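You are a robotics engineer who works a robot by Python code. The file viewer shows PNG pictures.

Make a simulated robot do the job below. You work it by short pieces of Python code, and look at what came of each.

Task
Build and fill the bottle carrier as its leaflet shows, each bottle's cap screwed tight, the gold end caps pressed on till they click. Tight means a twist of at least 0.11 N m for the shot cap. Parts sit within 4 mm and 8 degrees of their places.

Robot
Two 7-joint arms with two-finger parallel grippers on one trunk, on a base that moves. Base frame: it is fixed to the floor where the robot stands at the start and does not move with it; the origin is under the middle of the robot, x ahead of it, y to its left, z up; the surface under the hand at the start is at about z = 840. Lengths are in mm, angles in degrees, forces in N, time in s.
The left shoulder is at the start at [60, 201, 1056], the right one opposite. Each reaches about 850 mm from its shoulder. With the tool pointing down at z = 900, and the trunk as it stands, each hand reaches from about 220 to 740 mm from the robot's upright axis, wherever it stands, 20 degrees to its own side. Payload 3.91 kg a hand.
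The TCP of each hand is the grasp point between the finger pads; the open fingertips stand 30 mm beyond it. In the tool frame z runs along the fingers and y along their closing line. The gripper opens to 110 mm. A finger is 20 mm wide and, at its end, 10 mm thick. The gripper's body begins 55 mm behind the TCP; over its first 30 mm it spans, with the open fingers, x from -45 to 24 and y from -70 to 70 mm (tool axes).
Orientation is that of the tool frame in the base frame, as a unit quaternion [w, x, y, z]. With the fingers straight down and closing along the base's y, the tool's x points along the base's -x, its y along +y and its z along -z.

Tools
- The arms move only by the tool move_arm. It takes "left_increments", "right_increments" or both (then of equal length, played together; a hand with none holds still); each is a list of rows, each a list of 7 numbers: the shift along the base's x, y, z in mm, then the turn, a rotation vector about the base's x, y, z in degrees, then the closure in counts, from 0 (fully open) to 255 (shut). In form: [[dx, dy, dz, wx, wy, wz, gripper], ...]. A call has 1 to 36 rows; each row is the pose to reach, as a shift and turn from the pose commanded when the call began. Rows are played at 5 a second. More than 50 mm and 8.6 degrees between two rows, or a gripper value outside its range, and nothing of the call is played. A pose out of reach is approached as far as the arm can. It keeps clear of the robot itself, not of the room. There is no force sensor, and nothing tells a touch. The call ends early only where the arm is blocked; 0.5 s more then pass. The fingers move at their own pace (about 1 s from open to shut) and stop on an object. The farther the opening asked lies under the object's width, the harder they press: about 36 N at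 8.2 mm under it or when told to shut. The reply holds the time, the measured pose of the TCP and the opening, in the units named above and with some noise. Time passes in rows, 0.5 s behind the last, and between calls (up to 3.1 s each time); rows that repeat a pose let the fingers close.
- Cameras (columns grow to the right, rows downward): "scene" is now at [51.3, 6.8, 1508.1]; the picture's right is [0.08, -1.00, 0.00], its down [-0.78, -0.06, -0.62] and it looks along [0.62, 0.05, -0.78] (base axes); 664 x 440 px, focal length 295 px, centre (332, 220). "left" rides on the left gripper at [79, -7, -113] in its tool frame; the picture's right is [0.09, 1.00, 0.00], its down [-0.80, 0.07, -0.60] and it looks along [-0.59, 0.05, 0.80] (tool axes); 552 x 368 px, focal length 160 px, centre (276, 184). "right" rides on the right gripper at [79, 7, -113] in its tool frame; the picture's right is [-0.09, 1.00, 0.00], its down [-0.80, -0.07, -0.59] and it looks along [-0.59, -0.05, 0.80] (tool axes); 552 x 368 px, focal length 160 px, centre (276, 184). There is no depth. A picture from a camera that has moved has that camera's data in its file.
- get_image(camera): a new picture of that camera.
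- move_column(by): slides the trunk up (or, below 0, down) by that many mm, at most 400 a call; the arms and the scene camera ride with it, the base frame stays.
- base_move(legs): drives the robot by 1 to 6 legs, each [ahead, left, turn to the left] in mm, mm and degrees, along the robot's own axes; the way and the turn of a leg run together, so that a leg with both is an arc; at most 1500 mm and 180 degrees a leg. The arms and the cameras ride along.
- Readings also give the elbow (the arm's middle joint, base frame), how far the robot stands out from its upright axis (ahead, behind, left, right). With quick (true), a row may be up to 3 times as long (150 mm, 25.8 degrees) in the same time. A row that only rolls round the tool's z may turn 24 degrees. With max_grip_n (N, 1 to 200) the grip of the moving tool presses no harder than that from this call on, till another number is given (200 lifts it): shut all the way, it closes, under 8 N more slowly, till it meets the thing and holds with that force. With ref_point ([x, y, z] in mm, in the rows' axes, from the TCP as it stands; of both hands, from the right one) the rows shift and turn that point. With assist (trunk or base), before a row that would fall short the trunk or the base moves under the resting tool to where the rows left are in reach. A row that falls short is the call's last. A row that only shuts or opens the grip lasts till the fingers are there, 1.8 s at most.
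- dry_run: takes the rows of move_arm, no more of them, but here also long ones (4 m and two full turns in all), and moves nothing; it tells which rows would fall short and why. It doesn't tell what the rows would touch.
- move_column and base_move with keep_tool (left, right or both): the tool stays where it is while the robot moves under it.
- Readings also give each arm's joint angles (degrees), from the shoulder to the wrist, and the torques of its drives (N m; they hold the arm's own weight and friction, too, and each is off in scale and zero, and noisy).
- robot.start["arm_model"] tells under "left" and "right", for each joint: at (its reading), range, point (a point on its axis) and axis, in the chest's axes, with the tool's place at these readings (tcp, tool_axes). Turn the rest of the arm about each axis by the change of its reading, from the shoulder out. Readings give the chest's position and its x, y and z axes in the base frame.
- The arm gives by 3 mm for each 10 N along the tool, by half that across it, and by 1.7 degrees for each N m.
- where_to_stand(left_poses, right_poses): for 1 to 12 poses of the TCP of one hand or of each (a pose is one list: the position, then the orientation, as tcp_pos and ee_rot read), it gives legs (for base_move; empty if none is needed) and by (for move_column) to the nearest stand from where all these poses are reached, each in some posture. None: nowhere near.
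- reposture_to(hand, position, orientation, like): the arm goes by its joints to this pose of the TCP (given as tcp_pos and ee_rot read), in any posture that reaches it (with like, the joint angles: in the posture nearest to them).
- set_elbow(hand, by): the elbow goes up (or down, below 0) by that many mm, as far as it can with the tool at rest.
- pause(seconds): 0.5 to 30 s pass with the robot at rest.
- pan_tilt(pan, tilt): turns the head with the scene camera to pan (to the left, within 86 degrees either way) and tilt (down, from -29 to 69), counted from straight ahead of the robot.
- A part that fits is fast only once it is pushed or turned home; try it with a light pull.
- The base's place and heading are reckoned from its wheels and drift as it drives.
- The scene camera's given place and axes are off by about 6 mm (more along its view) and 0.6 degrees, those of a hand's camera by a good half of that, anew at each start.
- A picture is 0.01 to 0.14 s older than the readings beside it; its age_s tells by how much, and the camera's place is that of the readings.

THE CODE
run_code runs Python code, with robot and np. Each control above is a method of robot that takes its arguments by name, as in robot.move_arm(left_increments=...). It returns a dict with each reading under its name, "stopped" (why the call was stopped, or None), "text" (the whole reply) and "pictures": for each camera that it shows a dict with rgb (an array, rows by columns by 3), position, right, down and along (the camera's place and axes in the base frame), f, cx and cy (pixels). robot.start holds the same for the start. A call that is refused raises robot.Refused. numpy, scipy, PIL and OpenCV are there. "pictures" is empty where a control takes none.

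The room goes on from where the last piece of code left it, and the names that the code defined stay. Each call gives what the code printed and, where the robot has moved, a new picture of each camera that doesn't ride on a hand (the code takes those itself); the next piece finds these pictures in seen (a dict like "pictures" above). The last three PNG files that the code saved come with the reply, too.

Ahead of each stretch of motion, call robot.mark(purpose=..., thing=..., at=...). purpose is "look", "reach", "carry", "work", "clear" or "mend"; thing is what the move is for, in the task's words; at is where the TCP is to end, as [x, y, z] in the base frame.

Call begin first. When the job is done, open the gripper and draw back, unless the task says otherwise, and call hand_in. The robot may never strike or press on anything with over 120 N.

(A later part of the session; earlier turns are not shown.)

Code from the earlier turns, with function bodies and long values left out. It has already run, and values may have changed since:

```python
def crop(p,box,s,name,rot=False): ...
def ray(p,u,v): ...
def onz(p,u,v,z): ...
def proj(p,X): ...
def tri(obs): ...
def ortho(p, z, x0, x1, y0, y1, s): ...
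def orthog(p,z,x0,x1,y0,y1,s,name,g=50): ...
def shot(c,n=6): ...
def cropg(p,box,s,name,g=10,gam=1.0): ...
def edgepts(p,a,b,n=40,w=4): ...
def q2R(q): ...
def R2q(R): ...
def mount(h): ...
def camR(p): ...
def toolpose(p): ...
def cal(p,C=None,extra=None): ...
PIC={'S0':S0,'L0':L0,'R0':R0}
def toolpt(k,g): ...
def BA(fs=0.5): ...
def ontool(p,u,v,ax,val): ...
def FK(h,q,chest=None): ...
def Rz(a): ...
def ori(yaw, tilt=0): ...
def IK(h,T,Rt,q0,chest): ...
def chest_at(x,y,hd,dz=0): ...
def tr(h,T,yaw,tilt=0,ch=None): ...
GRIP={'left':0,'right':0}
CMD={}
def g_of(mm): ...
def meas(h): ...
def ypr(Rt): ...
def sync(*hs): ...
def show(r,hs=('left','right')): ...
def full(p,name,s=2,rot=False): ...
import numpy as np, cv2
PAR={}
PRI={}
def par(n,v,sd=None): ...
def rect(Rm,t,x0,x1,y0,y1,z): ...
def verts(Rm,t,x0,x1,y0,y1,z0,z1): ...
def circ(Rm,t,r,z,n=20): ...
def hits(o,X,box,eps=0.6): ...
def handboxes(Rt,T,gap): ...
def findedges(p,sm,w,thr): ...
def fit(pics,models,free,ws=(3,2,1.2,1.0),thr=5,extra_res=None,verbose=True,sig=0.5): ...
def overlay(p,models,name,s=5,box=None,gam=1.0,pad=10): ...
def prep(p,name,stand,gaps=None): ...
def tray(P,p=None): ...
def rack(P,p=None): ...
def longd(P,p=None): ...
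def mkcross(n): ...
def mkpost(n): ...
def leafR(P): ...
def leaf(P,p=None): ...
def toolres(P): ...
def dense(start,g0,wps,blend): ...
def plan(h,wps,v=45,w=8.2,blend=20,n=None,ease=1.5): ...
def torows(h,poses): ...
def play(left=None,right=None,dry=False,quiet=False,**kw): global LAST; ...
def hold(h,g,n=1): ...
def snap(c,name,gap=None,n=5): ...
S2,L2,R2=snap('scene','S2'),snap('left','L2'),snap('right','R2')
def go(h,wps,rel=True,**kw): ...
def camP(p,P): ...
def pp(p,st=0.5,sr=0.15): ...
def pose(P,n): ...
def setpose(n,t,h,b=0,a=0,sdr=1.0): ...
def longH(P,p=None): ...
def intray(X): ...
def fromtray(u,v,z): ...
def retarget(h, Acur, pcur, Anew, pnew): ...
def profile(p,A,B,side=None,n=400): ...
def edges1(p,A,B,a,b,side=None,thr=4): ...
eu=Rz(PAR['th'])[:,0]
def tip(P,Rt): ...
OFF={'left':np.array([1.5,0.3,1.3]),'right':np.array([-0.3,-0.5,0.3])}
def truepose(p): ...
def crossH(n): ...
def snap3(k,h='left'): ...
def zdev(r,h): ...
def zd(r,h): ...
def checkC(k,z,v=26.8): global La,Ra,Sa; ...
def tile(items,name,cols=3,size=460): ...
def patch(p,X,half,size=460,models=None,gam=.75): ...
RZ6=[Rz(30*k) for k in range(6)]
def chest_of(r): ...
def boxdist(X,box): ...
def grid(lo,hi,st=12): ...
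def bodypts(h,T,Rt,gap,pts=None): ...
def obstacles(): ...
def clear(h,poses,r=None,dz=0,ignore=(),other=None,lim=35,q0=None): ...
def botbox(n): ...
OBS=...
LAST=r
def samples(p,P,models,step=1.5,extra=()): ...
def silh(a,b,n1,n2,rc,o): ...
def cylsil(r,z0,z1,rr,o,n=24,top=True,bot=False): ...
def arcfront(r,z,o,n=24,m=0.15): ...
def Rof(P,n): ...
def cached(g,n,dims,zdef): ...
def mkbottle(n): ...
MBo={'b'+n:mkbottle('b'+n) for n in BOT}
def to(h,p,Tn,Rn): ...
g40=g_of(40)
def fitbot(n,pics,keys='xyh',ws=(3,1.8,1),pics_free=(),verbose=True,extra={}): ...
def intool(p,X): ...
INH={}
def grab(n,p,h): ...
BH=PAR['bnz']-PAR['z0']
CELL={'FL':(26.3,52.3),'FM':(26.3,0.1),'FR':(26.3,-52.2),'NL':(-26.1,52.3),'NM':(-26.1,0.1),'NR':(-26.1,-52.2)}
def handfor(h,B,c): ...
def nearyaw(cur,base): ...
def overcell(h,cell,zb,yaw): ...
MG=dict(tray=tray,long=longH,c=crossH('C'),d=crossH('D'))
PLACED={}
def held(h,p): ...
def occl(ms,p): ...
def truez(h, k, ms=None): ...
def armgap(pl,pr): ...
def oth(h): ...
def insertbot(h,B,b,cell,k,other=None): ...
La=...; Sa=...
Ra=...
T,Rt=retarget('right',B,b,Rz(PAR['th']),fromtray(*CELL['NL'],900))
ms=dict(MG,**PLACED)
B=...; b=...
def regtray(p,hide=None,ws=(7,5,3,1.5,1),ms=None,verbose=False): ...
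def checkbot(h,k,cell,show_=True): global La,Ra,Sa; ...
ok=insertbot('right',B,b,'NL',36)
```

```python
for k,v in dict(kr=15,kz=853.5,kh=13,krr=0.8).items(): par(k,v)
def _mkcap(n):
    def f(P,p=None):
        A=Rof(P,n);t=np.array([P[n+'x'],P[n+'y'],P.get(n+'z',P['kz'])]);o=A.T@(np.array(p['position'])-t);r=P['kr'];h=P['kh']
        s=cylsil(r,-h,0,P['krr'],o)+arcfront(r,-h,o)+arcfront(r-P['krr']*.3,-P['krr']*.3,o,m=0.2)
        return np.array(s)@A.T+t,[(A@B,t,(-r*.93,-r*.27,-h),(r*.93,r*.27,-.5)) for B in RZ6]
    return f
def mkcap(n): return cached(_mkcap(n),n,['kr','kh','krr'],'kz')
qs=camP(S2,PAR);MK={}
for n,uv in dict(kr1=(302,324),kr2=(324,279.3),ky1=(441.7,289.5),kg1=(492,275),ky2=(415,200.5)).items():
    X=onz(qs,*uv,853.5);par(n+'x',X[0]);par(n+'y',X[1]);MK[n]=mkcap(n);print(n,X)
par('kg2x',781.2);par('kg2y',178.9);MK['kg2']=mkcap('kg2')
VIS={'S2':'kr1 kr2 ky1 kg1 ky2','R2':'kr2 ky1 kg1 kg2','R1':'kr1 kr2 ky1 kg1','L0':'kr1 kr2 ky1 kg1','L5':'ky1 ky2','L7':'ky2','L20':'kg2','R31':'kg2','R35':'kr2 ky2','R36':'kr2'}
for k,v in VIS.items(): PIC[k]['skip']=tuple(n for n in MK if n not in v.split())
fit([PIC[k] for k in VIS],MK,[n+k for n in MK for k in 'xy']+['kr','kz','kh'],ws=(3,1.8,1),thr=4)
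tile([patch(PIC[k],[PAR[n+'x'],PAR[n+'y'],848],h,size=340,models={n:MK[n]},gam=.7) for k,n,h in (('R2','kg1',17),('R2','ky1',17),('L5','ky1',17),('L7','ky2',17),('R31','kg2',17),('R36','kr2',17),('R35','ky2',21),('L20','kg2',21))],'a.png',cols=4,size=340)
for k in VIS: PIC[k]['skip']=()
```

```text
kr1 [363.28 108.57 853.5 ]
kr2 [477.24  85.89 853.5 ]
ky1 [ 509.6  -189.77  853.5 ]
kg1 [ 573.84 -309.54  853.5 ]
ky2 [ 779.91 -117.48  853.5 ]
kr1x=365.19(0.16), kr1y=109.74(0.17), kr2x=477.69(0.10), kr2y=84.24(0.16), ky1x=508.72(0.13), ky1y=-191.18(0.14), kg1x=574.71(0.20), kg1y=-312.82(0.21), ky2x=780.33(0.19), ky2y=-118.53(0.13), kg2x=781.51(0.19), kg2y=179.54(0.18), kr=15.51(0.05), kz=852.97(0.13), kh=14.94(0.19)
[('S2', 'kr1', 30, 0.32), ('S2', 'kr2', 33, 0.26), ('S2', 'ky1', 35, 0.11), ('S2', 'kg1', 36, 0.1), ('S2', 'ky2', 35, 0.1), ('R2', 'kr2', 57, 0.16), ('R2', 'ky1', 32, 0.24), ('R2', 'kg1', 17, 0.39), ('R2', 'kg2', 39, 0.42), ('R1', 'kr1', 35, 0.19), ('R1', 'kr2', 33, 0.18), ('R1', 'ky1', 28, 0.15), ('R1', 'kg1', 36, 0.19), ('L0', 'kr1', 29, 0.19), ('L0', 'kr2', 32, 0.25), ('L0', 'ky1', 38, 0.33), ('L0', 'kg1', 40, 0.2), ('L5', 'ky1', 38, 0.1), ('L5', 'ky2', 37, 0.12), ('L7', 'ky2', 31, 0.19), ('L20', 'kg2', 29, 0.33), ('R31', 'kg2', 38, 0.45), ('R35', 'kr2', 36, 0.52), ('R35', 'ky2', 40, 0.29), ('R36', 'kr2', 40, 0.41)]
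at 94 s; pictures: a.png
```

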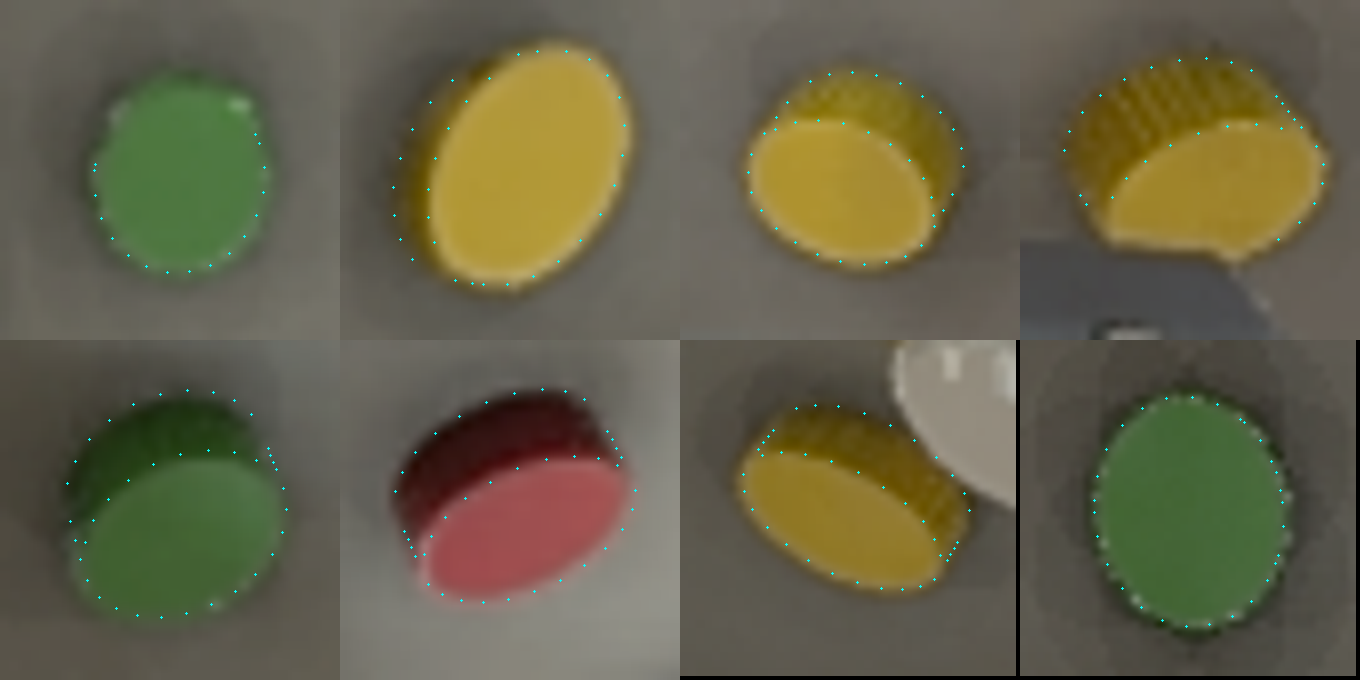

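```python
T,Rt=CMD['right'];robot.mark(purpose='clear',thing='yellow bottle',at=list(T+[0,0,45]))
r=play(right=hold('right',g40),quiet=True);PLACED['by2']=MBo['by2'];del INH['right'];OBS['by2']=botbox('by2')
def binbox(n): return (Rz(PAR[n+'h']),np.array([PAR[n+'x'],PAR[n+'y'],0]),(-20.5,-20.5,840),(20.5,20.5,919)),(np.eye(3),np.array([PAR[n+'x'],PAR[n+'y'],0]),(-13,-13,840),(13,13,947))
for n in PLACED: OBS[n],OBS[n+'n']=binbox(n)
OFF['right']=np.array([-0.5,0,0.5]);g46=g_of(46)
Rk=ori(120);Tk=tip([PAR['kg1x'],PAR['kg1y'],842.5],Rk)
pr=plan('right',[(T+[0,0,42],Rt,g40),(Tk+[0,40,120],ori(105,5),g46),(Tk-OFF['right']+[0,0,30],Rk,g46)],v=42,ease=2)
Tn,Rn=overcell('left','NR',905,PAR['th']);print(Tn,ypr(Rn));T,Rt=CMD['left']
pl=hold('left',255,2)+plan('left',[(T+[0,0,78],Rt,255),(Tn+[-40,5,15],Rn,255),(Tn-OFF['left'],Rn,255)],v=30,ease=2.5,blend=18)
clear('left',pl,ignore=('bg1',));clear('right',pr)
gp=armgap(pl,pr);d=play(pl,pr,dry=True)
if gp>25 and 'every row is in reach' in d['text']:
    robot.mark(purpose='carry',thing='green bottle',at=list(Tn-[0,0,53]))
    r=play(pl,pr)
    B,b=checkbot('left',37,'NR')
```

```text
[ 595.44 -134.31 1011.81] [-32.89  -0.51   0.36]
left 15 rows; ik err 0.0 min elbow 59.0 J7 15.0 27.0 end [-40.  69.   9.  59. -25.  69.  15.] {}
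right 11 rows; ik err 0.0 min elbow 104.0 J7 -99.0 -27.0 end [ 35.  39.  14. 104. -47.  38. -99.] {'fing-table': (32, 10), 'fing-br2': (23, 0), 'fing-by2': (18, 0), 'fing-bg2': (22, 0), 'fing-br2n': (26, 0), 'fing-bg2n': (7, 0), 'fing-by2n': (3, 0)}
arm gap (55, 0, 'body', 'body')
15 rows every row is in reach
t 99.1 stopped None
left read [ 597.1 -134.  1011.9] cam [ 598.07 -135.08 1012.02] ypr [-32.96  -0.44   0.1 ] gap 22.2 q [-40.  69.   9.  58. -24.  69.  15.] elbow [ 396.   88. 1331.]
   dev [ 3.43 -0.47  0.51] read-dev [2.46 0.61 0.39] rot [-0.18  0.2  -0.08] tq [ -4.13 -14.55   1.8   -7.55   0.03  -0.12   0.04]
right read [ 577.9 -308.7  904. ] cam [ 576.27 -309.    903.08] ypr [119.91  -0.33  -0.21] gap 45.9 q [ 36.  38.  16. 105. -47.  39. -98.] elbow [ 392. -384. 1353.]
   dev [1.05 3.82 1.08] read-dev [2.69 4.12 2.  ] rot [ 0.39 -0.02 -0.09] tq [ -4.07 -20.02   1.88  -3.7   -0.06   0.22   0.1 ]
base [108.9, -14.7, 8.1] chest [106.9, -13.2, 1146.1]
L37 pic shift [-1.8, -0.67, -1.07, 0.29, -0.42, 0.08]
bg1x=596.04(0.22), bg1y=-135.84(0.17), bg1z=994.09(0.41), bg1h=11.39(0.37), bg1b=-0.26(0.17), bg1a=0.37(0.16)
[('L37', 'bg1', 151, 0.13)]
bottom off [  0.74  -1.1  904.18] top off [  0.33  -1.68 994.09] yaw off -0.33303856463604653  by grip: bottom [  0.98  -1.46 904.14]
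at 99 s; pictures: scene, a.png
```

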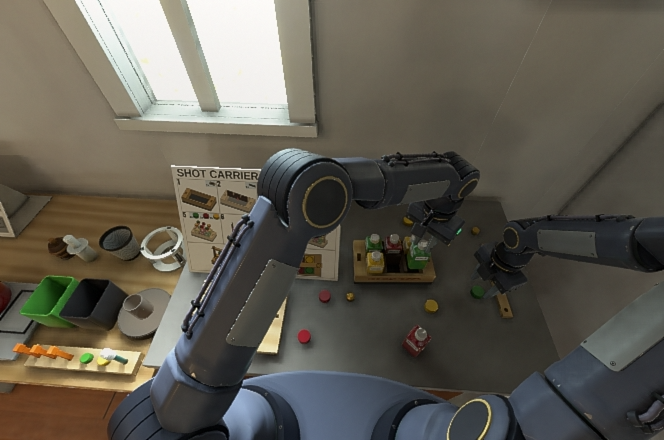

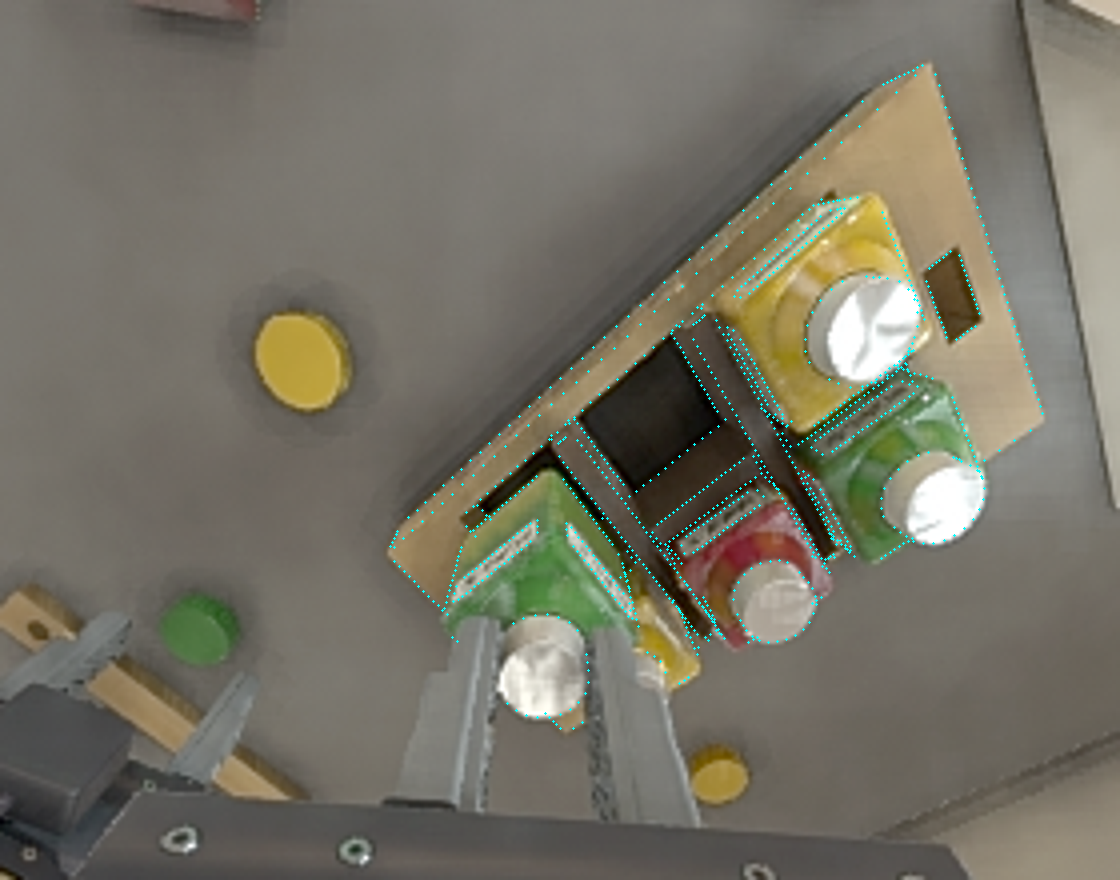

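```python
def fitcap(n,p,keys='xy',ws=(6,3,1.8,1)):
    p['skip']=();fit([p],{n:MK[n]},[n+k for k in keys],ws=ws,thr=4)
PAR['kr']=15.4;PAR['kz']=853.7;PAR['kh']=13.7
fitcap('kg1',Ra)
tile([patch(Ra,[PAR['kg1x'],PAR['kg1y'],848],43,size=690,models={'kg1':MK['kg1']},gam=.7)],'b.png',cols=1,size=690)
Tr,Rr=to('right',Ra,tip([PAR['kg1x'],PAR['kg1y'],843.0],Rk),Rk);print(Tr-CMD['right'][0])
pr=plan('right',[(Tr+[0,0,14],Rr,g46),(Tr,Rr,g46)],v=10,blend=5)
ok=insertbot('left',B,b,'NR',38,other=pr);print(ok)
fitcap('kg1',Ra,'xy');print(intool(Ra,[PAR['kg1x'],PAR['kg1y'],PAR['kz']]),Ra['T'])
tile([patch(Ra,[PAR['kg1x'],PAR['kg1y'],848],43,size=690,models={'kg1':MK['kg1']},gam=.7)],'c.png',cols=1,size=690)
```

```text
kg1x=573.56(0.19), kg1y=-309.04(0.21)
[('R37', 'kg1', 35, 0.3)]
[ -2.7   -0.05 -30.06]
contact at rim -0.20131220093117008
t 101.7 stopped None
left read [ 597.6 -132.7  961.2] cam [ 596.89 -132.45  960.74] ypr [-33.03  -0.49  -0.29] gap 22.2 q [-38.  73.   8.  61. -25.  62.  15.] elbow [ 406.   80. 1309.]
   dev [2.87 0.45 1.62] read-dev [3.58 0.2  2.07] rot [-0.12  0.19 -0.47] tq [ -3.52 -12.95   1.4   -6.75  -0.1   -0.28   0.02]
base [108.9, -14.7, 8.1] chest [106.7, -13.2, 1146.2]
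contact at floor 1.394603381478646
L38 pic shift [-0.77, -1.06, -0.22, 0.23, -0.09, 0.17]
bg1x=595.85(0.24), bg1y=-133.74(0.18), bg1z=943.65(0.41), bg1h=11.41(0.43), bg1b=0.54(0.29), bg1a=0.26(0.29)
[('L38', 'bg1', 117, 0.19)]
bottom off [ -0.28   0.82 853.74] top off [  0.56   0.41 943.65] yaw off -0.3177366802124979  by grip: bottom [  0.21   0.19 853.72]
True
kg1x=572.80(0.13), kg1y=-310.20(0.13)
[('R38', 'kg1', 57, 0.13)]
[-1.32 -2.52 18.68] [ 571.25 -312.6   872.38]
at 102 s; pictures: scene, b.png, a.png, c.png
```

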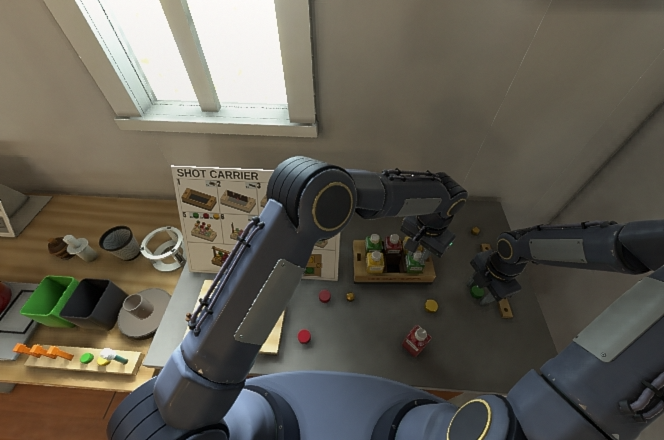

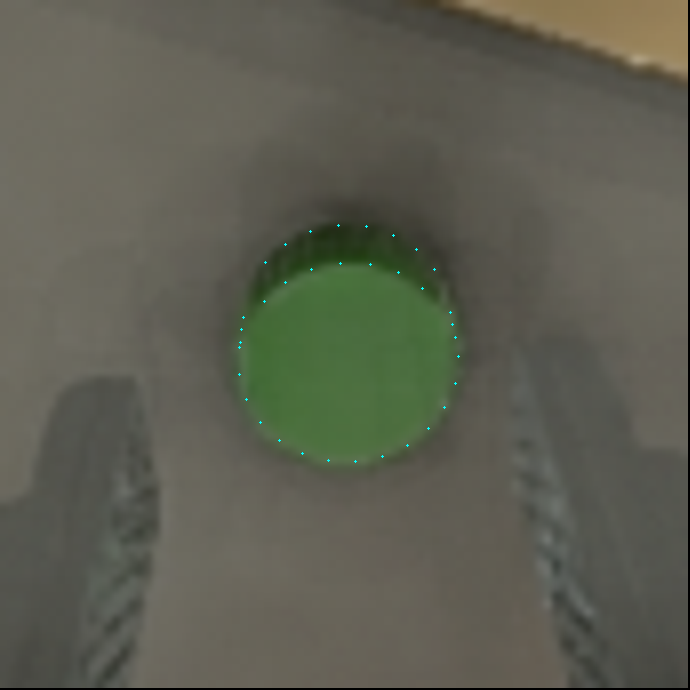

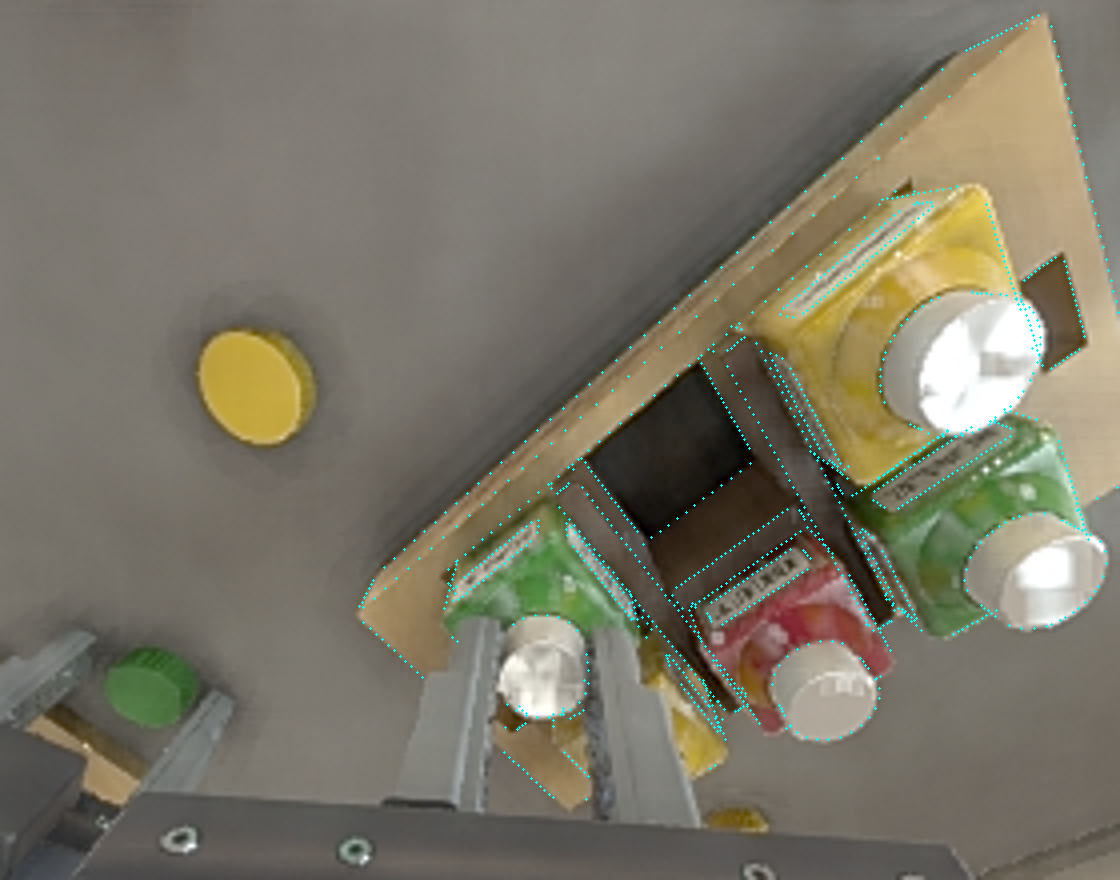

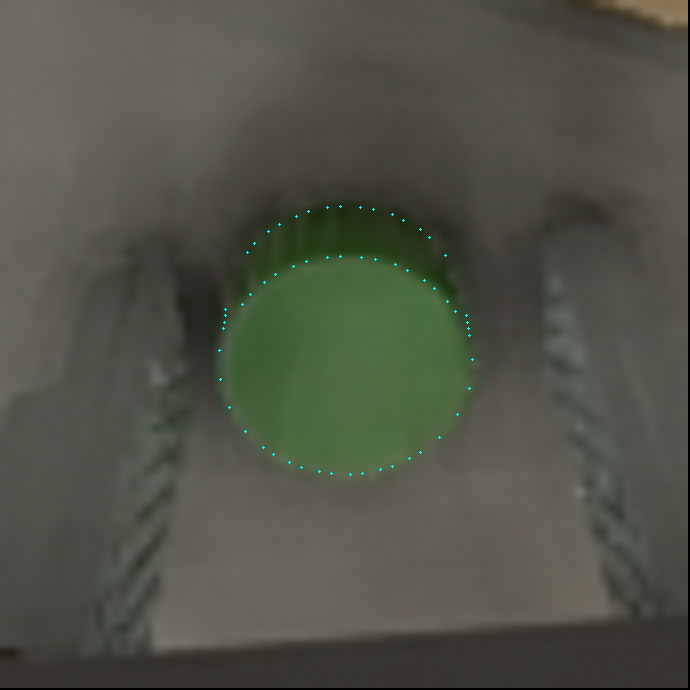

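```python
T,Rt=CMD['left'];robot.mark(purpose='clear',thing='green bottle',at=list(T+[0,0,45]))
e=intool(Ra,[PAR['kg1x'],PAR['kg1y'],PAR['kz']]);Tr,Rr=CMD['right'];dr=Rr@[e[0],e[1],0]
r=play(left=hold('left',g40,3),right=[(Tr+dr*.5,Rr,g46),(Tr+dr,Rr,g46),(Tr+dr,Rr,g46)],quiet=True)
PLACED['bg1']=MBo['bg1'];del INH['left'];OBS['bg1'],OBS['bg1n']=binbox('bg1')
Rr1=ori(-40,0);Tr1=tip([PAR['br1x'],PAR['br1y'],918.3],Rr1);OFF['left']=np.array([1.5,0.5,1.0])
pl=plan('left',[(T+[0,0,42],Rt,g40),(Tr1+[20,0,55],Rr1,g40),(Tr1-OFF['left']+[0,0,28],Rr1,g40)],v=38,ease=2)
clear('left',pl);gp=armgap(pl,hold('right',g46))
if gp>25:
    robot.mark(purpose='reach',thing='red bottle',at=list(Tr1))
    r=play(pl)
La,Sa,Ra=snap3(39)
fitcap('kg1',Ra);print(intool(Ra,[PAR['kg1x'],PAR['kg1y'],PAR['kz']]))
fitbot('br1',[La],ws=(5,3,1.8,1))
tile([patch(La,[PAR['br1x'],PAR['br1y'],900],57,size=690,models={'br1':MBo['br1']},gam=.6)],'b.png',cols=1,size=690)
```

```text
left 9 rows; ik err 0.0 min elbow 61.0 J7 16.0 32.0 end [-53.  58.  10.  96. -26.  47.  32.] {'fing-bg1': (19, 0), 'fing-br1': (28, 8), 'fing-by1': (19, 0), 'fing-br2': (24, 0), 'fing-br2n': (26, 0), 'fing-by1n': (13, 0), 'fing-bg1n': (3, 0)}
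arm gap (55, 2, 'body', 'wrist')
t 104.5 stopped None
left read [ 401.4 -150.5  975.6] cam [ 401.83 -152.14  974.29] ypr [-40.3   -0.07  -0.06] gap 39.6 q [-52.  58.  10.  96. -26.  47.  32.] elbow [ 332.   69. 1392.]
   dev [ 0.56 -1.11 -1.01] read-dev [0.14 0.53 0.3 ] rot [-0.09 -0.01 -0.3 ] tq [ -2.48 -11.58   1.63  -5.57   0.07  -0.2    0.04]
base [108.9, -14.7, 8.1] chest [106.4, -13.2, 1146.1]
kg1x=573.73(0.14), kg1y=-310.09(0.14)
[('R39', 'kg1', 60, 0.29)]
[-0.21 -0.11 18.37]
br1x=402.75(0.11), br1y=-151.11(0.11), br1h=-33.55(0.53)
[('L39', 'br1', 137, 0.25)]
at 105 s; pictures: scene, b.png
```

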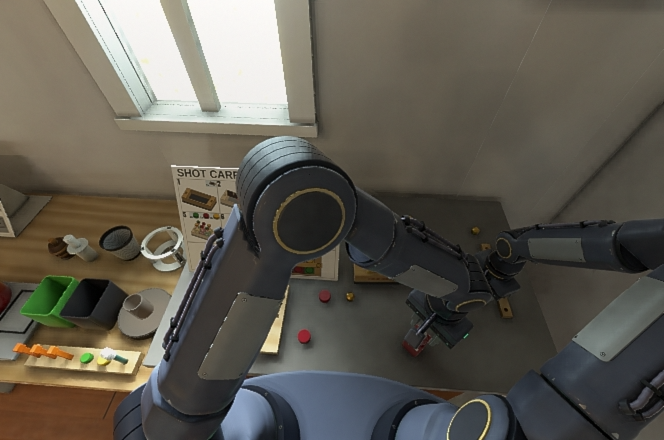

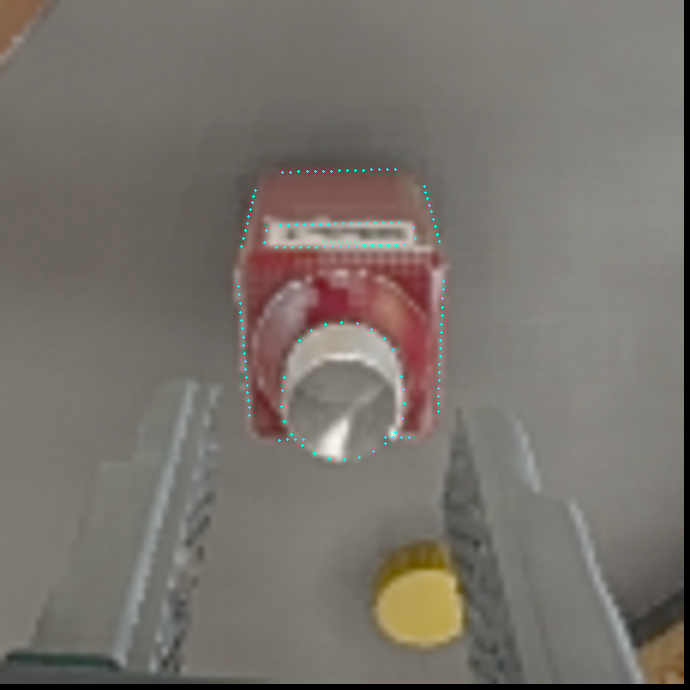

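```python
r=play(right=hold('right',255),max_grip_n=12)
Tl,Rl=to('left',La,tip([PAR['br1x'],PAR['br1y'],918.0],Rr1),Rr1)
r=go('left',[(Tl,Rl,g40)],rel=False,v=14,quiet=True)
La=snap('left','L40');fitbot('br1',[La]);e=intool(La,[PAR['br1x'],PAR['br1y'],918.3]);print(e)
if np.abs(e-[0,0,30]).max()<3:
    r=play(left=hold('left',255),quiet=True,max_grip_n=200);print(r['left_finger_gap'],r['right_finger_gap'])
    La=snap('left','L41');grab('br1',La,'left')
    Tn,Rn=overcell('left','NM',905,PAR['th']);print(Tn,ypr(Rn));T,Rt=CMD['left']
    pl=plan('left',[(T+[0,0,60],Rt,255),(Tn-80*eu+[0,0,12],Rn,255),(Tn-15*eu+[0,0,10],Rn,255),(Tn-OFF['left'],Rn,255)],v=32,ease=2.5,blend=16)
    clear('left',pl,ignore=('br1',));gp=armgap(pl,hold('right',255))
    if gp>20 and 18<r['left_finger_gap']<25:
        robot.mark(purpose='carry',thing='red bottle',at=list(Tn-[0,0,53]))
        r=play(left=pl);B,b=checkbot('left',42,'NM')
```

```text
t 106.3 stopped None
right read [ 574.9 -310.6  872.6] cam [ 573.03 -309.51  873.13] ypr [119.9   -0.04   0.22] gap 30.3 q [ 35.  43.  12. 104. -50.  35. -96.] elbow [ 408. -382. 1334.]
   dev [-1.    0.95  1.2 ] read-dev [ 0.87 -0.14  0.67] rot [ 0.32  0.19 -0.19] tq [ -3.43 -21.66   2.    -2.5    0.04   0.25  -0.02]
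base [108.9, -14.7, 8.1] chest [106.7, -13.1, 1145.2]
br1x=402.29(0.09), br1y=-150.69(0.10), br1h=-34.19(0.46)
[('L40', 'br1', 142, 0.24)]
[ 0.63 -0.93 30.67]
21.7 30.3
br1x=402.29(0.27), br1y=-150.57(0.24), br1z=930.11(0.49), br1h=-34.50(0.65), br1b=-0.08(0.24), br1a=0.04(0.31)
[('L41', 'br1', 112, 0.21)]
in hand [ 0.54 -0.73 19.25]
[ 585.31  -82.21 1014.16] [ 6.4   0.32 -0.11]
left 13 rows; ik err 0.0 min elbow 70.0 J7 32.0 54.0 end [-41.  62.  -1.  70. -16.  62.  48.] {}
arm gap (72, 2, 'wrist', 'upper')
t 111.2 stopped None
left read [ 586.5  -80.2 1015.5] cam [ 586.    -80.59 1013.83] ypr [ 6.16  0.09 -0.38] gap 21.7 q [-41.  61.  -2.  71. -15.  62.  47.] elbow [ 374.  104. 1366.]
   dev [2.19 2.12 0.67] read-dev [2.69 2.51 2.34] rot [-0.24 -0.26 -0.24] tq [ -4.3  -13.52   1.34  -7.25   0.04  -0.18   0.07]
base [108.9, -14.7, 8.1] chest [108.4, -12.8, 1145.7]
L42 pic shift [-1.26, -1.22, -0.36, 0.12, -0.16, 0.2]
br1x=584.19(0.23), br1y=-82.16(0.20), br1z=994.48(0.42), br1h=11.87(0.60), br1b=-0.18(0.17), br1a=-0.42(0.24)
[('L42', 'br1', 116, 0.19)]
bottom off [ -0.09   0.32 904.56] top off [ -0.38   0.98 994.48] yaw off 0.14653640168574888  by grip: bottom [  0.25   0.12 904.31]
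at 111 s; pictures: scene, a.png
```

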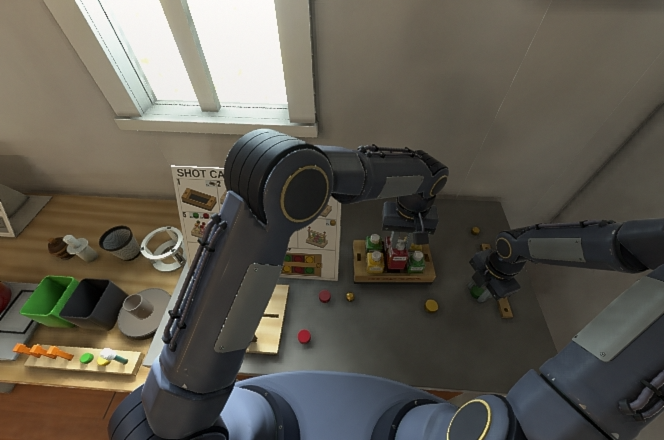

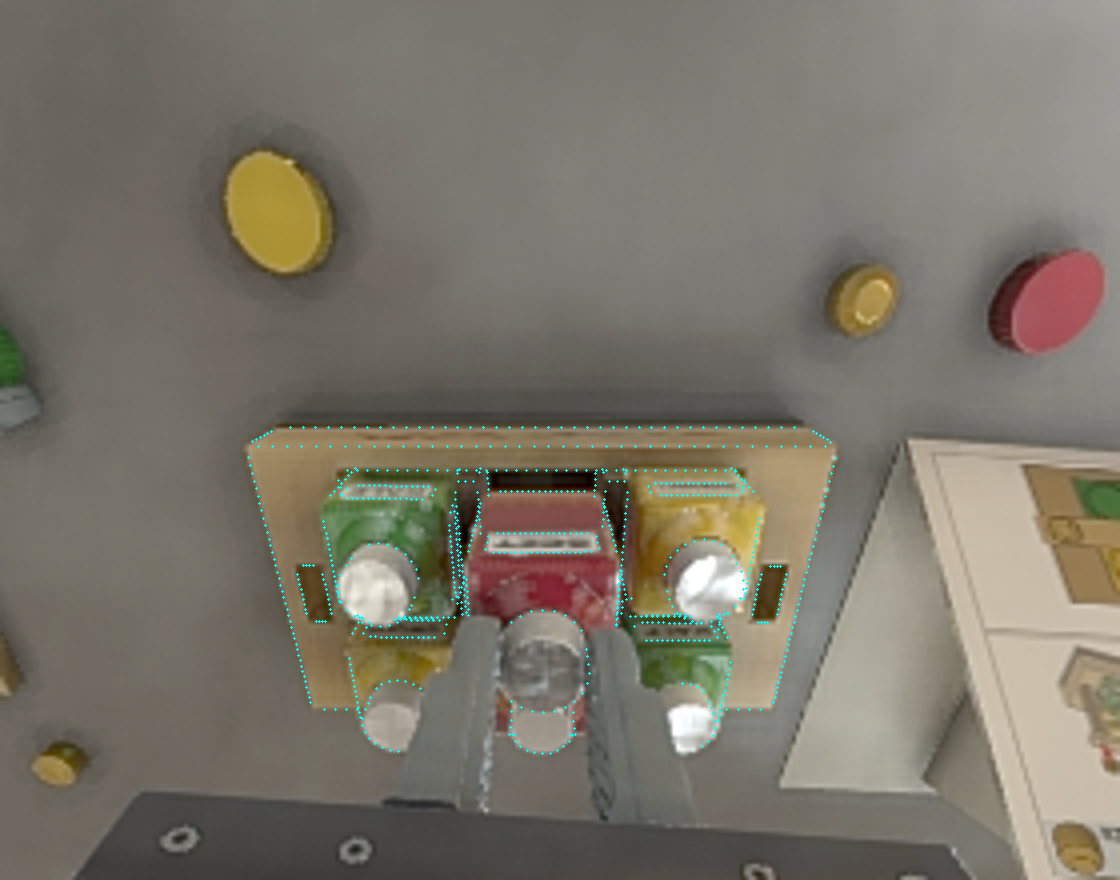

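```python
print(edges1(La,fromtray(-42,-34,897.7),fromtray(-42,34,897.7),-34,34,eu*2,12))
ok=insertbot('left',Rz(PAR['br1h']),b,'NM',43);print(ok)
```

```text
[(np.float64(-33.32), -29), (np.float64(-30.25), -23), (np.float64(-21.73), 42), (np.float64(-19.51), 17), (np.float64(21.9), -65), (np.float64(29.57), 28), (np.float64(33.32), 28)]
contact at rim -0.7921751584595995
t 113.5 stopped None
left read [585.3 -81.9 964. ] cam [585.15 -81.87 963.51] ypr [ 6.23 -0.02 -0.18] gap 21.7 q [-40.  66.  -2.  72. -16.  56.  48.] elbow [ 389.   91. 1343.]
   dev [1.19 1.14 3.11] read-dev [1.34 1.11 3.6 ] rot [-0.03 -0.35 -0.01] tq [ -3.53 -10.99   0.63  -5.73   0.01  -0.31   0.05]
base [108.9, -14.7, 8.1] chest [108.4, -12.9, 1145.3]
contact at floor 1.8485351671964736
L43 pic shift [-0.86, -1.44, -0.82, 0.07, -0.01, 0.09]
br1x=583.77(0.25), br1y=-83.69(0.20), br1z=943.66(0.42), br1h=11.95(0.71), br1b=0.10(0.32), br1a=-0.12(0.29)
[('L43', 'br1', 94, 0.22)]
bottom off [ -1.25  -0.61 853.75] top off [ -1.1   -0.43 943.66] yaw off 0.22443544158634587  by grip: bottom [ -0.54  -0.94 853.53]
True
at 114 s; pictures: scene, a.png
```

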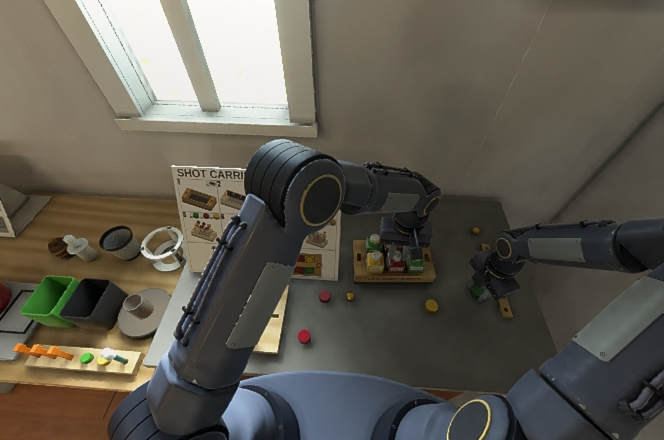

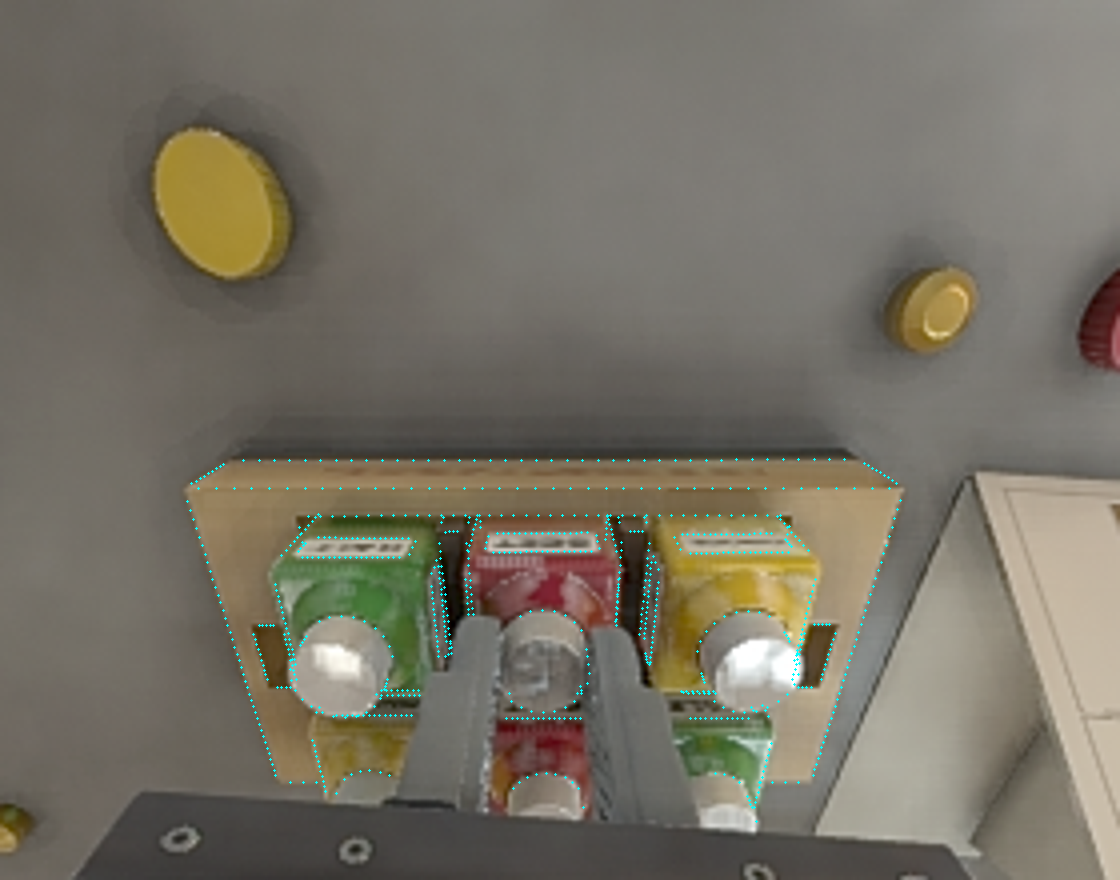

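```python
T,Rt=CMD['left'];robot.mark(purpose='clear',thing='red bottle',at=list(T+[0,0,45]))
r=play(left=hold('left',g40),quiet=True);PLACED['br1']=MBo['br1'];del INH['left'];OBS['br1'],OBS['br1n']=binbox('br1')
def grabcap(n,p,h):
    par(n+'z',PAR['kz'],0.5);par(n+'b',0,0.5);par(n+'a',0,0.5);par(n+'h',0)
    fitcap(n,p,'xyz',ws=(4,2,1))
    A,t=truepose(p);B,c=pose(PAR,n);INH[h]=(n,A.T@B,A.T@(c-t));print('in hand',INH[h][2])
grabcap('kg1',Ra,'right')
def capover(h,bn,z,yaw):
    n,Ri,ti=INH[h];Rn=Rz(yaw-ypr(Ri.T)[0])@Ri.T;return np.array([PAR[bn+'x'],PAR[bn+'y'],z])-Rn@ti,Rn
Tn,Rn=capover('right','bg1',963,180);print(Tn,ypr(Rn));Tr,Rr=CMD['right']
pr=hold('right',255,3)+plan('right',[(Tr+[0,10,95],Rz(25)@Rr,255),(Tn+[-5,-50,22],Rz(-6)@Rn,255),(Tn-OFF['right'],Rn,255)],v=34,ease=2.5,blend=20)
Rkl=ori(95);Tk=tip([PAR['kr1x'],PAR['kr1y'],842.5],Rkl)
pl=plan('left',[(T+[0,0,42],Rt,g40),(Tk+[50,-30,110],ori(70),g46),(Tk-OFF['left']+[0,0,30],Rkl,g46)],v=42,ease=2)
clear('left',pl,lim=25);clear('right',pr,lim=25);gp=armgap(pl,pr)
sv=dict(CMD);d=play(pl,pr,dry=True)
if gp>25 and 'every row is in reach' in d['text']:
    robot.mark(purpose='carry',thing='green cap',at=list(Tn-[0,0,15]))
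    r=play(pl,pr)
```

```text
kg1x=572.68(0.23), kg1y=-308.85(0.26), kg1z=853.59(0.46)
[('R43', 'kg1', 47, 0.28)]
in hand [-0.54 -0.41 19.63]
[ 596.4  -134.07  982.63] [180.    -0.04   0.21]
left 14 rows; ik err 0.0 min elbow 72.0 J7 48.0 109.0 end [-47.  49. -24. 136.   7.   7. 109.] {'fing-bg1': (22, 0), 'fing-br1': (21, 0), 'fing-by2': (21, 0), 'fing-by2n': (8, 0), 'fing-bg1n': (8, 0), 'fing-br1n': (5, 0)}
right 14 rows; ik err 0.0 min elbow 102.0 J7 -133.0 -95.0 end [  19.   41.   32.  102.  -51.   57. -131.] {'fing-table': (1, 0), 'fing-bg1n': (5, 13)}
arm gap (114, 0, 'body', 'body')
14 rows every row is in reach
t 117.5 stopped None
left read [365.4 110.1 902.8] cam [365.04 111.16 902.25] ypr [94.8  -0.32  0.05] gap 46.0 q [-47.  50. -25. 136.   5.   8. 111.] elbow [ 320.  120. 1416.]
   dev [1.34 1.91 0.75] read-dev [1.71 0.86 1.3 ] rot [ 0.32  0.08 -0.2 ] tq [-2.4  -7.79 -0.39 -1.4   0.06 -0.05  0.01]
right read [ 597.2 -133.2  983.2] cam [ 595.29 -132.86  983.05] ypr [179.63  -0.13   0.29] gap 30.3 q [  20.   42.   33.  102.  -51.   58. -130.] elbow [ 426. -330. 1357.]
   dev [-1.62  1.21  0.91] read-dev [0.3  0.87 1.07] rot [-0.08  0.09 -0.37] tq [ -4.1  -20.05   2.95  -4.16  -0.05   0.07   0.01]
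base [108.9, -14.7, 8.1] chest [108.5, -12.6, 1145.8]
at 118 s; pictures: scene
```

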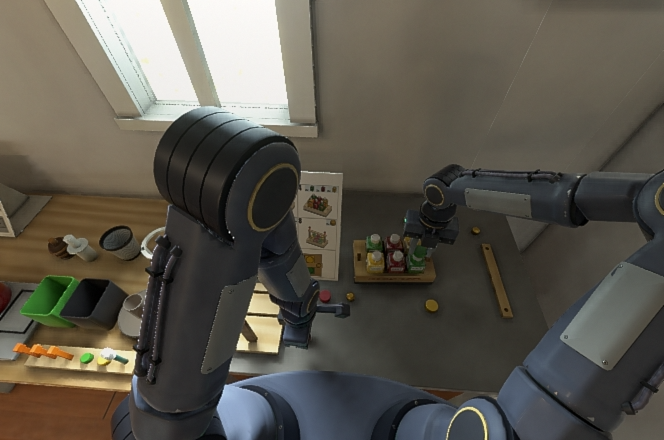

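```python
CAPPED={}
def heldcap(h,p):
    n,Ri,ti=INH[h];A,t=truepose(p);c=t+A@ti
    for k,v in zip('xyzhba',[*c,0,0,0]): par(n+k,v)
    PRI[n+'z']=(c[2],0.4);return n
def checkcap(h,k,bn,show_=True,fitb=True):
    global La,Sa,Ra
    La,Sa,Ra=snap3(k);p=La if h=='left' else Ra;n=heldcap(h,p)
    ms=dict(MG,**PLACED,**CAPPED)
    regtray(p,{n:MK[n]},ms=ms);heldcap(h,p);c0=pose(PAR,n)[1];ms[n]=MK[n]
    p['skip']=tuple(m for m in ms if m not in (n,bn))
    fit([p],ms,[n+k for k in 'xyz']+([bn+k for k in 'xyh'] if fitb else []),ws=(3,1.8,1),thr=4);p['skip']=()
    c=pose(PAR,n)[1];nk=pose(PAR,bn)[1];print('cap-neck',c-nk,'by grip',c0-nk,'neck in tray',intray(nk),'bottle yaw off',PAR[bn+'h']-nearyaw(PAR[bn+'h'],PAR['th']))
    if show_:
        a=patch(p,c-[0,0,22],49,size=690,models=ms,gam=.65);b_=patch(p,c-[0,0,22],49,size=690,gam=.65);tile([a,b_],'a.png',cols=2,size=690)
    return c,nk
for n in PLACED: PAR[n+'z']=943.3;PAR[n+'a']=0;PAR[n+'b']=0
c,nk=checkcap('right',44,'bg1')
```

```text
R44 pic shift [1.06, -1.2, -2.21, -0.03, -0.73, -0.13]
kg1x=596.27(0.22), kg1y=-133.80(0.18), kg1z=961.44(0.36), bg1x=596.14(0.14), bg1y=-133.74(0.10), bg1h=11.90(0.49)
[('R44', 'bg1', 99, 0.2), ('R44', 'kg1', 51, 0.27)]
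cap-neck [ 0.14 -0.06 18.14] by grip [-0.12 -0.02 17.89] neck in tray [-25.26 -51.85 943.3 ] bottle yaw off 0.17692034937625856
at 118 s; pictures: a.png
```

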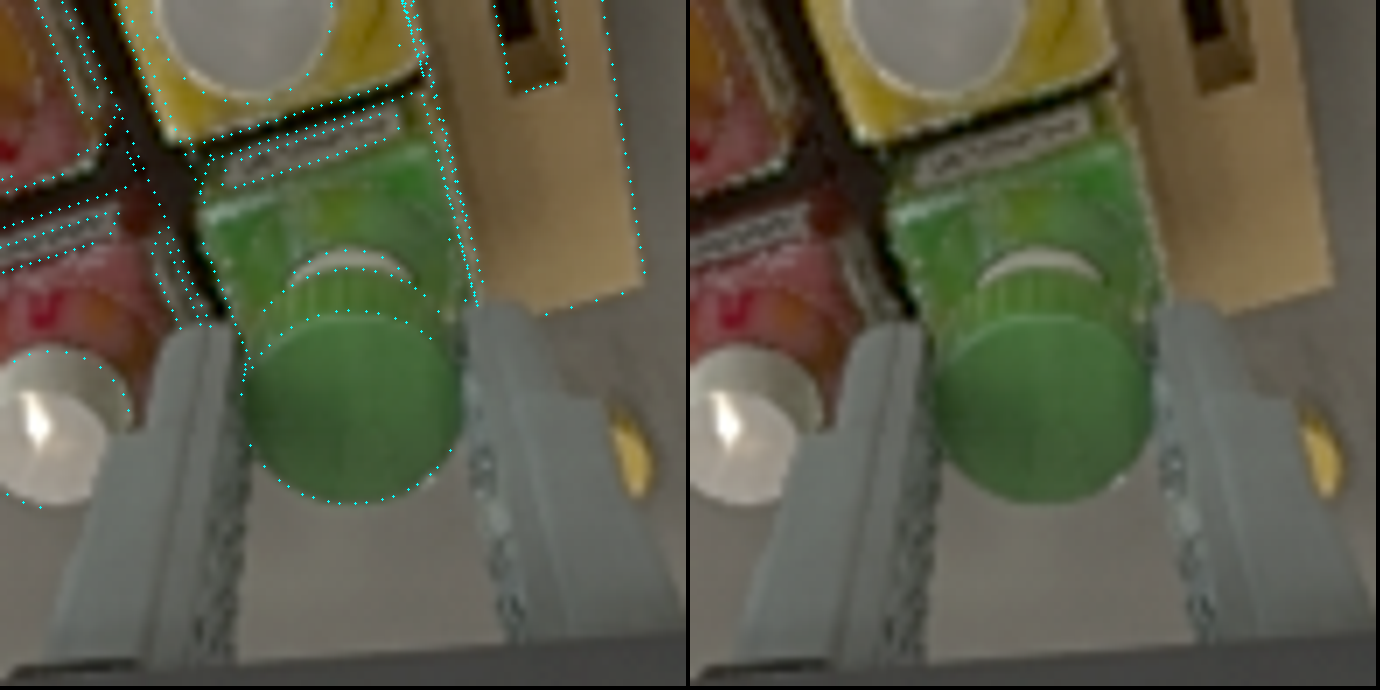

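```python
def capstate(h,k,bn):
    p=snap(h,f'{h[0].upper()}c{k}',n=4);n=heldcap(h,p);ms=dict(MG,**PLACED,**CAPPED)
    regtray(p,{n:MK[n]},ms=ms,ws=(5,3,1.5,1));heldcap(h,p);c0=pose(PAR,n)[1];ms[n]=MK[n]
    p['skip']=tuple(m for m in ms if m not in (n,bn))
    fit([p],ms,[n+k for k in 'xyz']+[bn+k for k in 'xyh'],ws=(3,1.8,1),thr=4,verbose=False);p['skip']=()
    c=pose(PAR,n)[1];nk=pose(PAR,bn)[1];print('cap-neck',c-nk,'by grip',c0-nk,'neck in tray',intray(nk),'bottle yaw off %.1f'%(PAR[bn+'h']-nearyaw(PAR[bn+'h'],PAR['th'])))
    return p,ms,c,nk
def capimg(p,ms,c,name='a.png'): tile([patch(p,c-[0,0,12],49,size=690,models=ms,gam=.65),patch(p,c-[0,0,12],49,size=690,gam=.65)],name,cols=2,size=690)
robot.mark(purpose='carry',thing='green cap',at=list(CMD['right'][0]-[0,0,15]))
z0=zd(LAST,'right');T,Rt=CMD['right']
r=go('right',[(T+[0,0,-10],Rt,255)],rel=False,v=5);print('contact',zd(r,'right')-z0)
p,ms,c,nk=capstate('right',1,'bg1')
if (c-nk)[2]<10:
    r=go('right',[(T+[0,0,-15.5],Rt,255)],rel=False,v=4);print('contact',zd(r,'right')-z0)
    p,ms,c,nk=capstate('right',2,'bg1')
capimg(p,ms,c)
```

```text
t 118.7 stopped None
right read [ 597.4 -133.6  972.6] cam [ 593.73 -132.81  971.63] ypr [-179.84   -0.18    0.14] gap 30.3 q [  20.   42.   32.  102.  -52.   56. -130.] elbow [ 425. -332. 1355.]
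   dev [-3.18  1.26 -0.5 ] read-dev [0.5  0.47 0.47] rot [0.06 0.14 0.16] tq [ -4.2  -19.78   2.77  -4.11  -0.17   0.05   0.04]
base [108.9, -14.7, 8.1] chest [108.4, -12.6, 1145.8]
contact -1.0073480757171183
Rc1 pic shift [2.54, -1.95, -0.11, -0.15, -0.81, -0.16]
cap-neck [-0.94 -0.55  8.76] by grip [-1.2  -0.61  8.58] neck in tray [-24.3  -52.16 943.3 ] bottle yaw off 0.4
t 119.4 stopped None
right read [ 595.4 -133.8  969.1] cam [ 594.75 -133.27  969.65] ypr [-179.89   -0.12    0.16] gap 30.3 q [  20.   43.   32.  102.  -53.   56. -130.] elbow [ 430. -332. 1352.]
   dev [-2.16  0.8   3.01] read-dev [-1.5   0.27  2.47] rot [0.04 0.08 0.11] tq [ -4.45 -15.64   2.1   -3.06  -0.03  -0.16   0.09]
base [108.9, -14.7, 8.1] chest [108.0, -12.7, 1146.0]
contact 1.7505610026580598
Rc2 pic shift [1.17, -1.2, -0.54, -0.14, -0.72, -0.18]
cap-neck [-1.7  -0.16  6.36] by grip [-1.93 -0.22  6.17] neck in tray [-23.95 -52.34 943.3 ] bottle yaw off 0.6
at 119 s; pictures: scene, a.png
```

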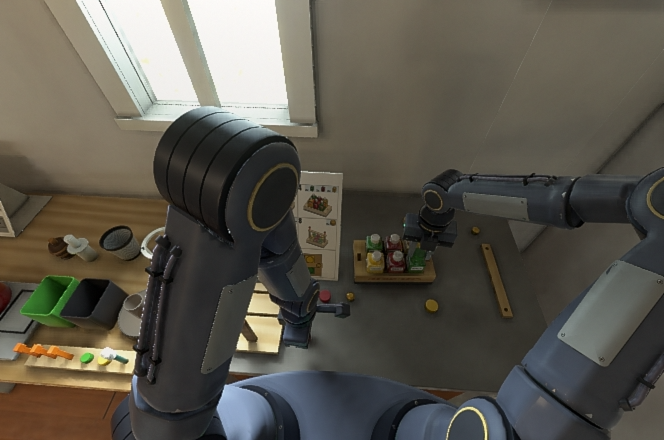

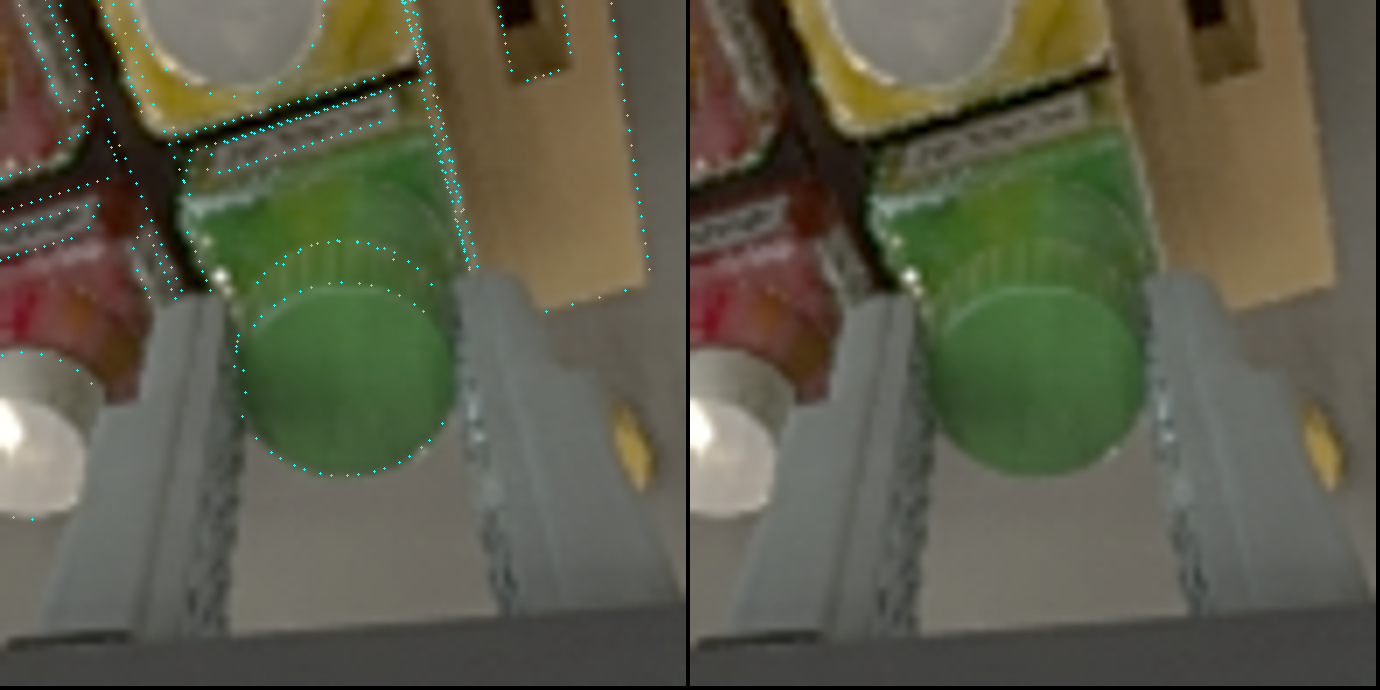

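```python
def screw(h,deg,dz,step=18,g=255,dxy=(0,0)):
    T,Rt=CMD[h];n=int(np.ceil(abs(deg)/step+0.7));e=0.7;t=np.arange(1,n+1.);vm=1/(n-e)
    u=np.where(t<e,vm*t*t/(2*e),np.where(t>n-e,1-vm*(n-t)**2/(2*e),vm*(t-e/2)))
    rows=[[dxy[0]*k,dxy[1]*k,dz*k,0,0,-deg*k,g] for k in map(float,u)]
    r=robot.move_arm(**{h+'_increments':rows});CMD[h]=(T+[dxy[0],dxy[1],dz],Rz(-deg)@Rt);GRIP[h]=g
    global LAST;LAST=r
    if r['stopped']: print(r['text'])
    show(r,(h,));return r
robot.mark(purpose='work',thing='green cap',at=list(CMD['right'][0]-[0,0,2]))
r=screw('right',180,-1.2);print('contact',zd(r,'right')-z0)
p,ms,c,nk=capstate('right',3,'bg1');capimg(p,ms,c)
```

```text
t 122.1 stopped None
right read [ 596.9 -132.1  968.9] cam [ 597.41 -132.77  969.85] ypr [-0.03 -0.11 -0.02] gap 30.3 q [ -8.  39.  -7. 102. -24.  43.  29.] elbow [ 411. -237. 1404.]
   dev [0.51 1.31 4.42] read-dev [-0.    1.97  3.47] rot [-0.22 -0.07 -0.03] tq [ -4.35 -14.31   0.87  -4.15   0.13  -0.06   0.13]
base [108.9, -14.7, 8.1] chest [106.6, -13.3, 1146.7]
contact 2.9537266540692144
Rc3 pic shift [-0.81, -1.04, -1.65, -0.04, -0.15, -0.17]
cap-neck [ 1.05 -0.19  5.44] by grip [ 1.24 -0.71  5.27] neck in tray [-25.36 -51.62 943.3 ] bottle yaw off 2.0
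at 122 s; pictures: scene, a.png
```

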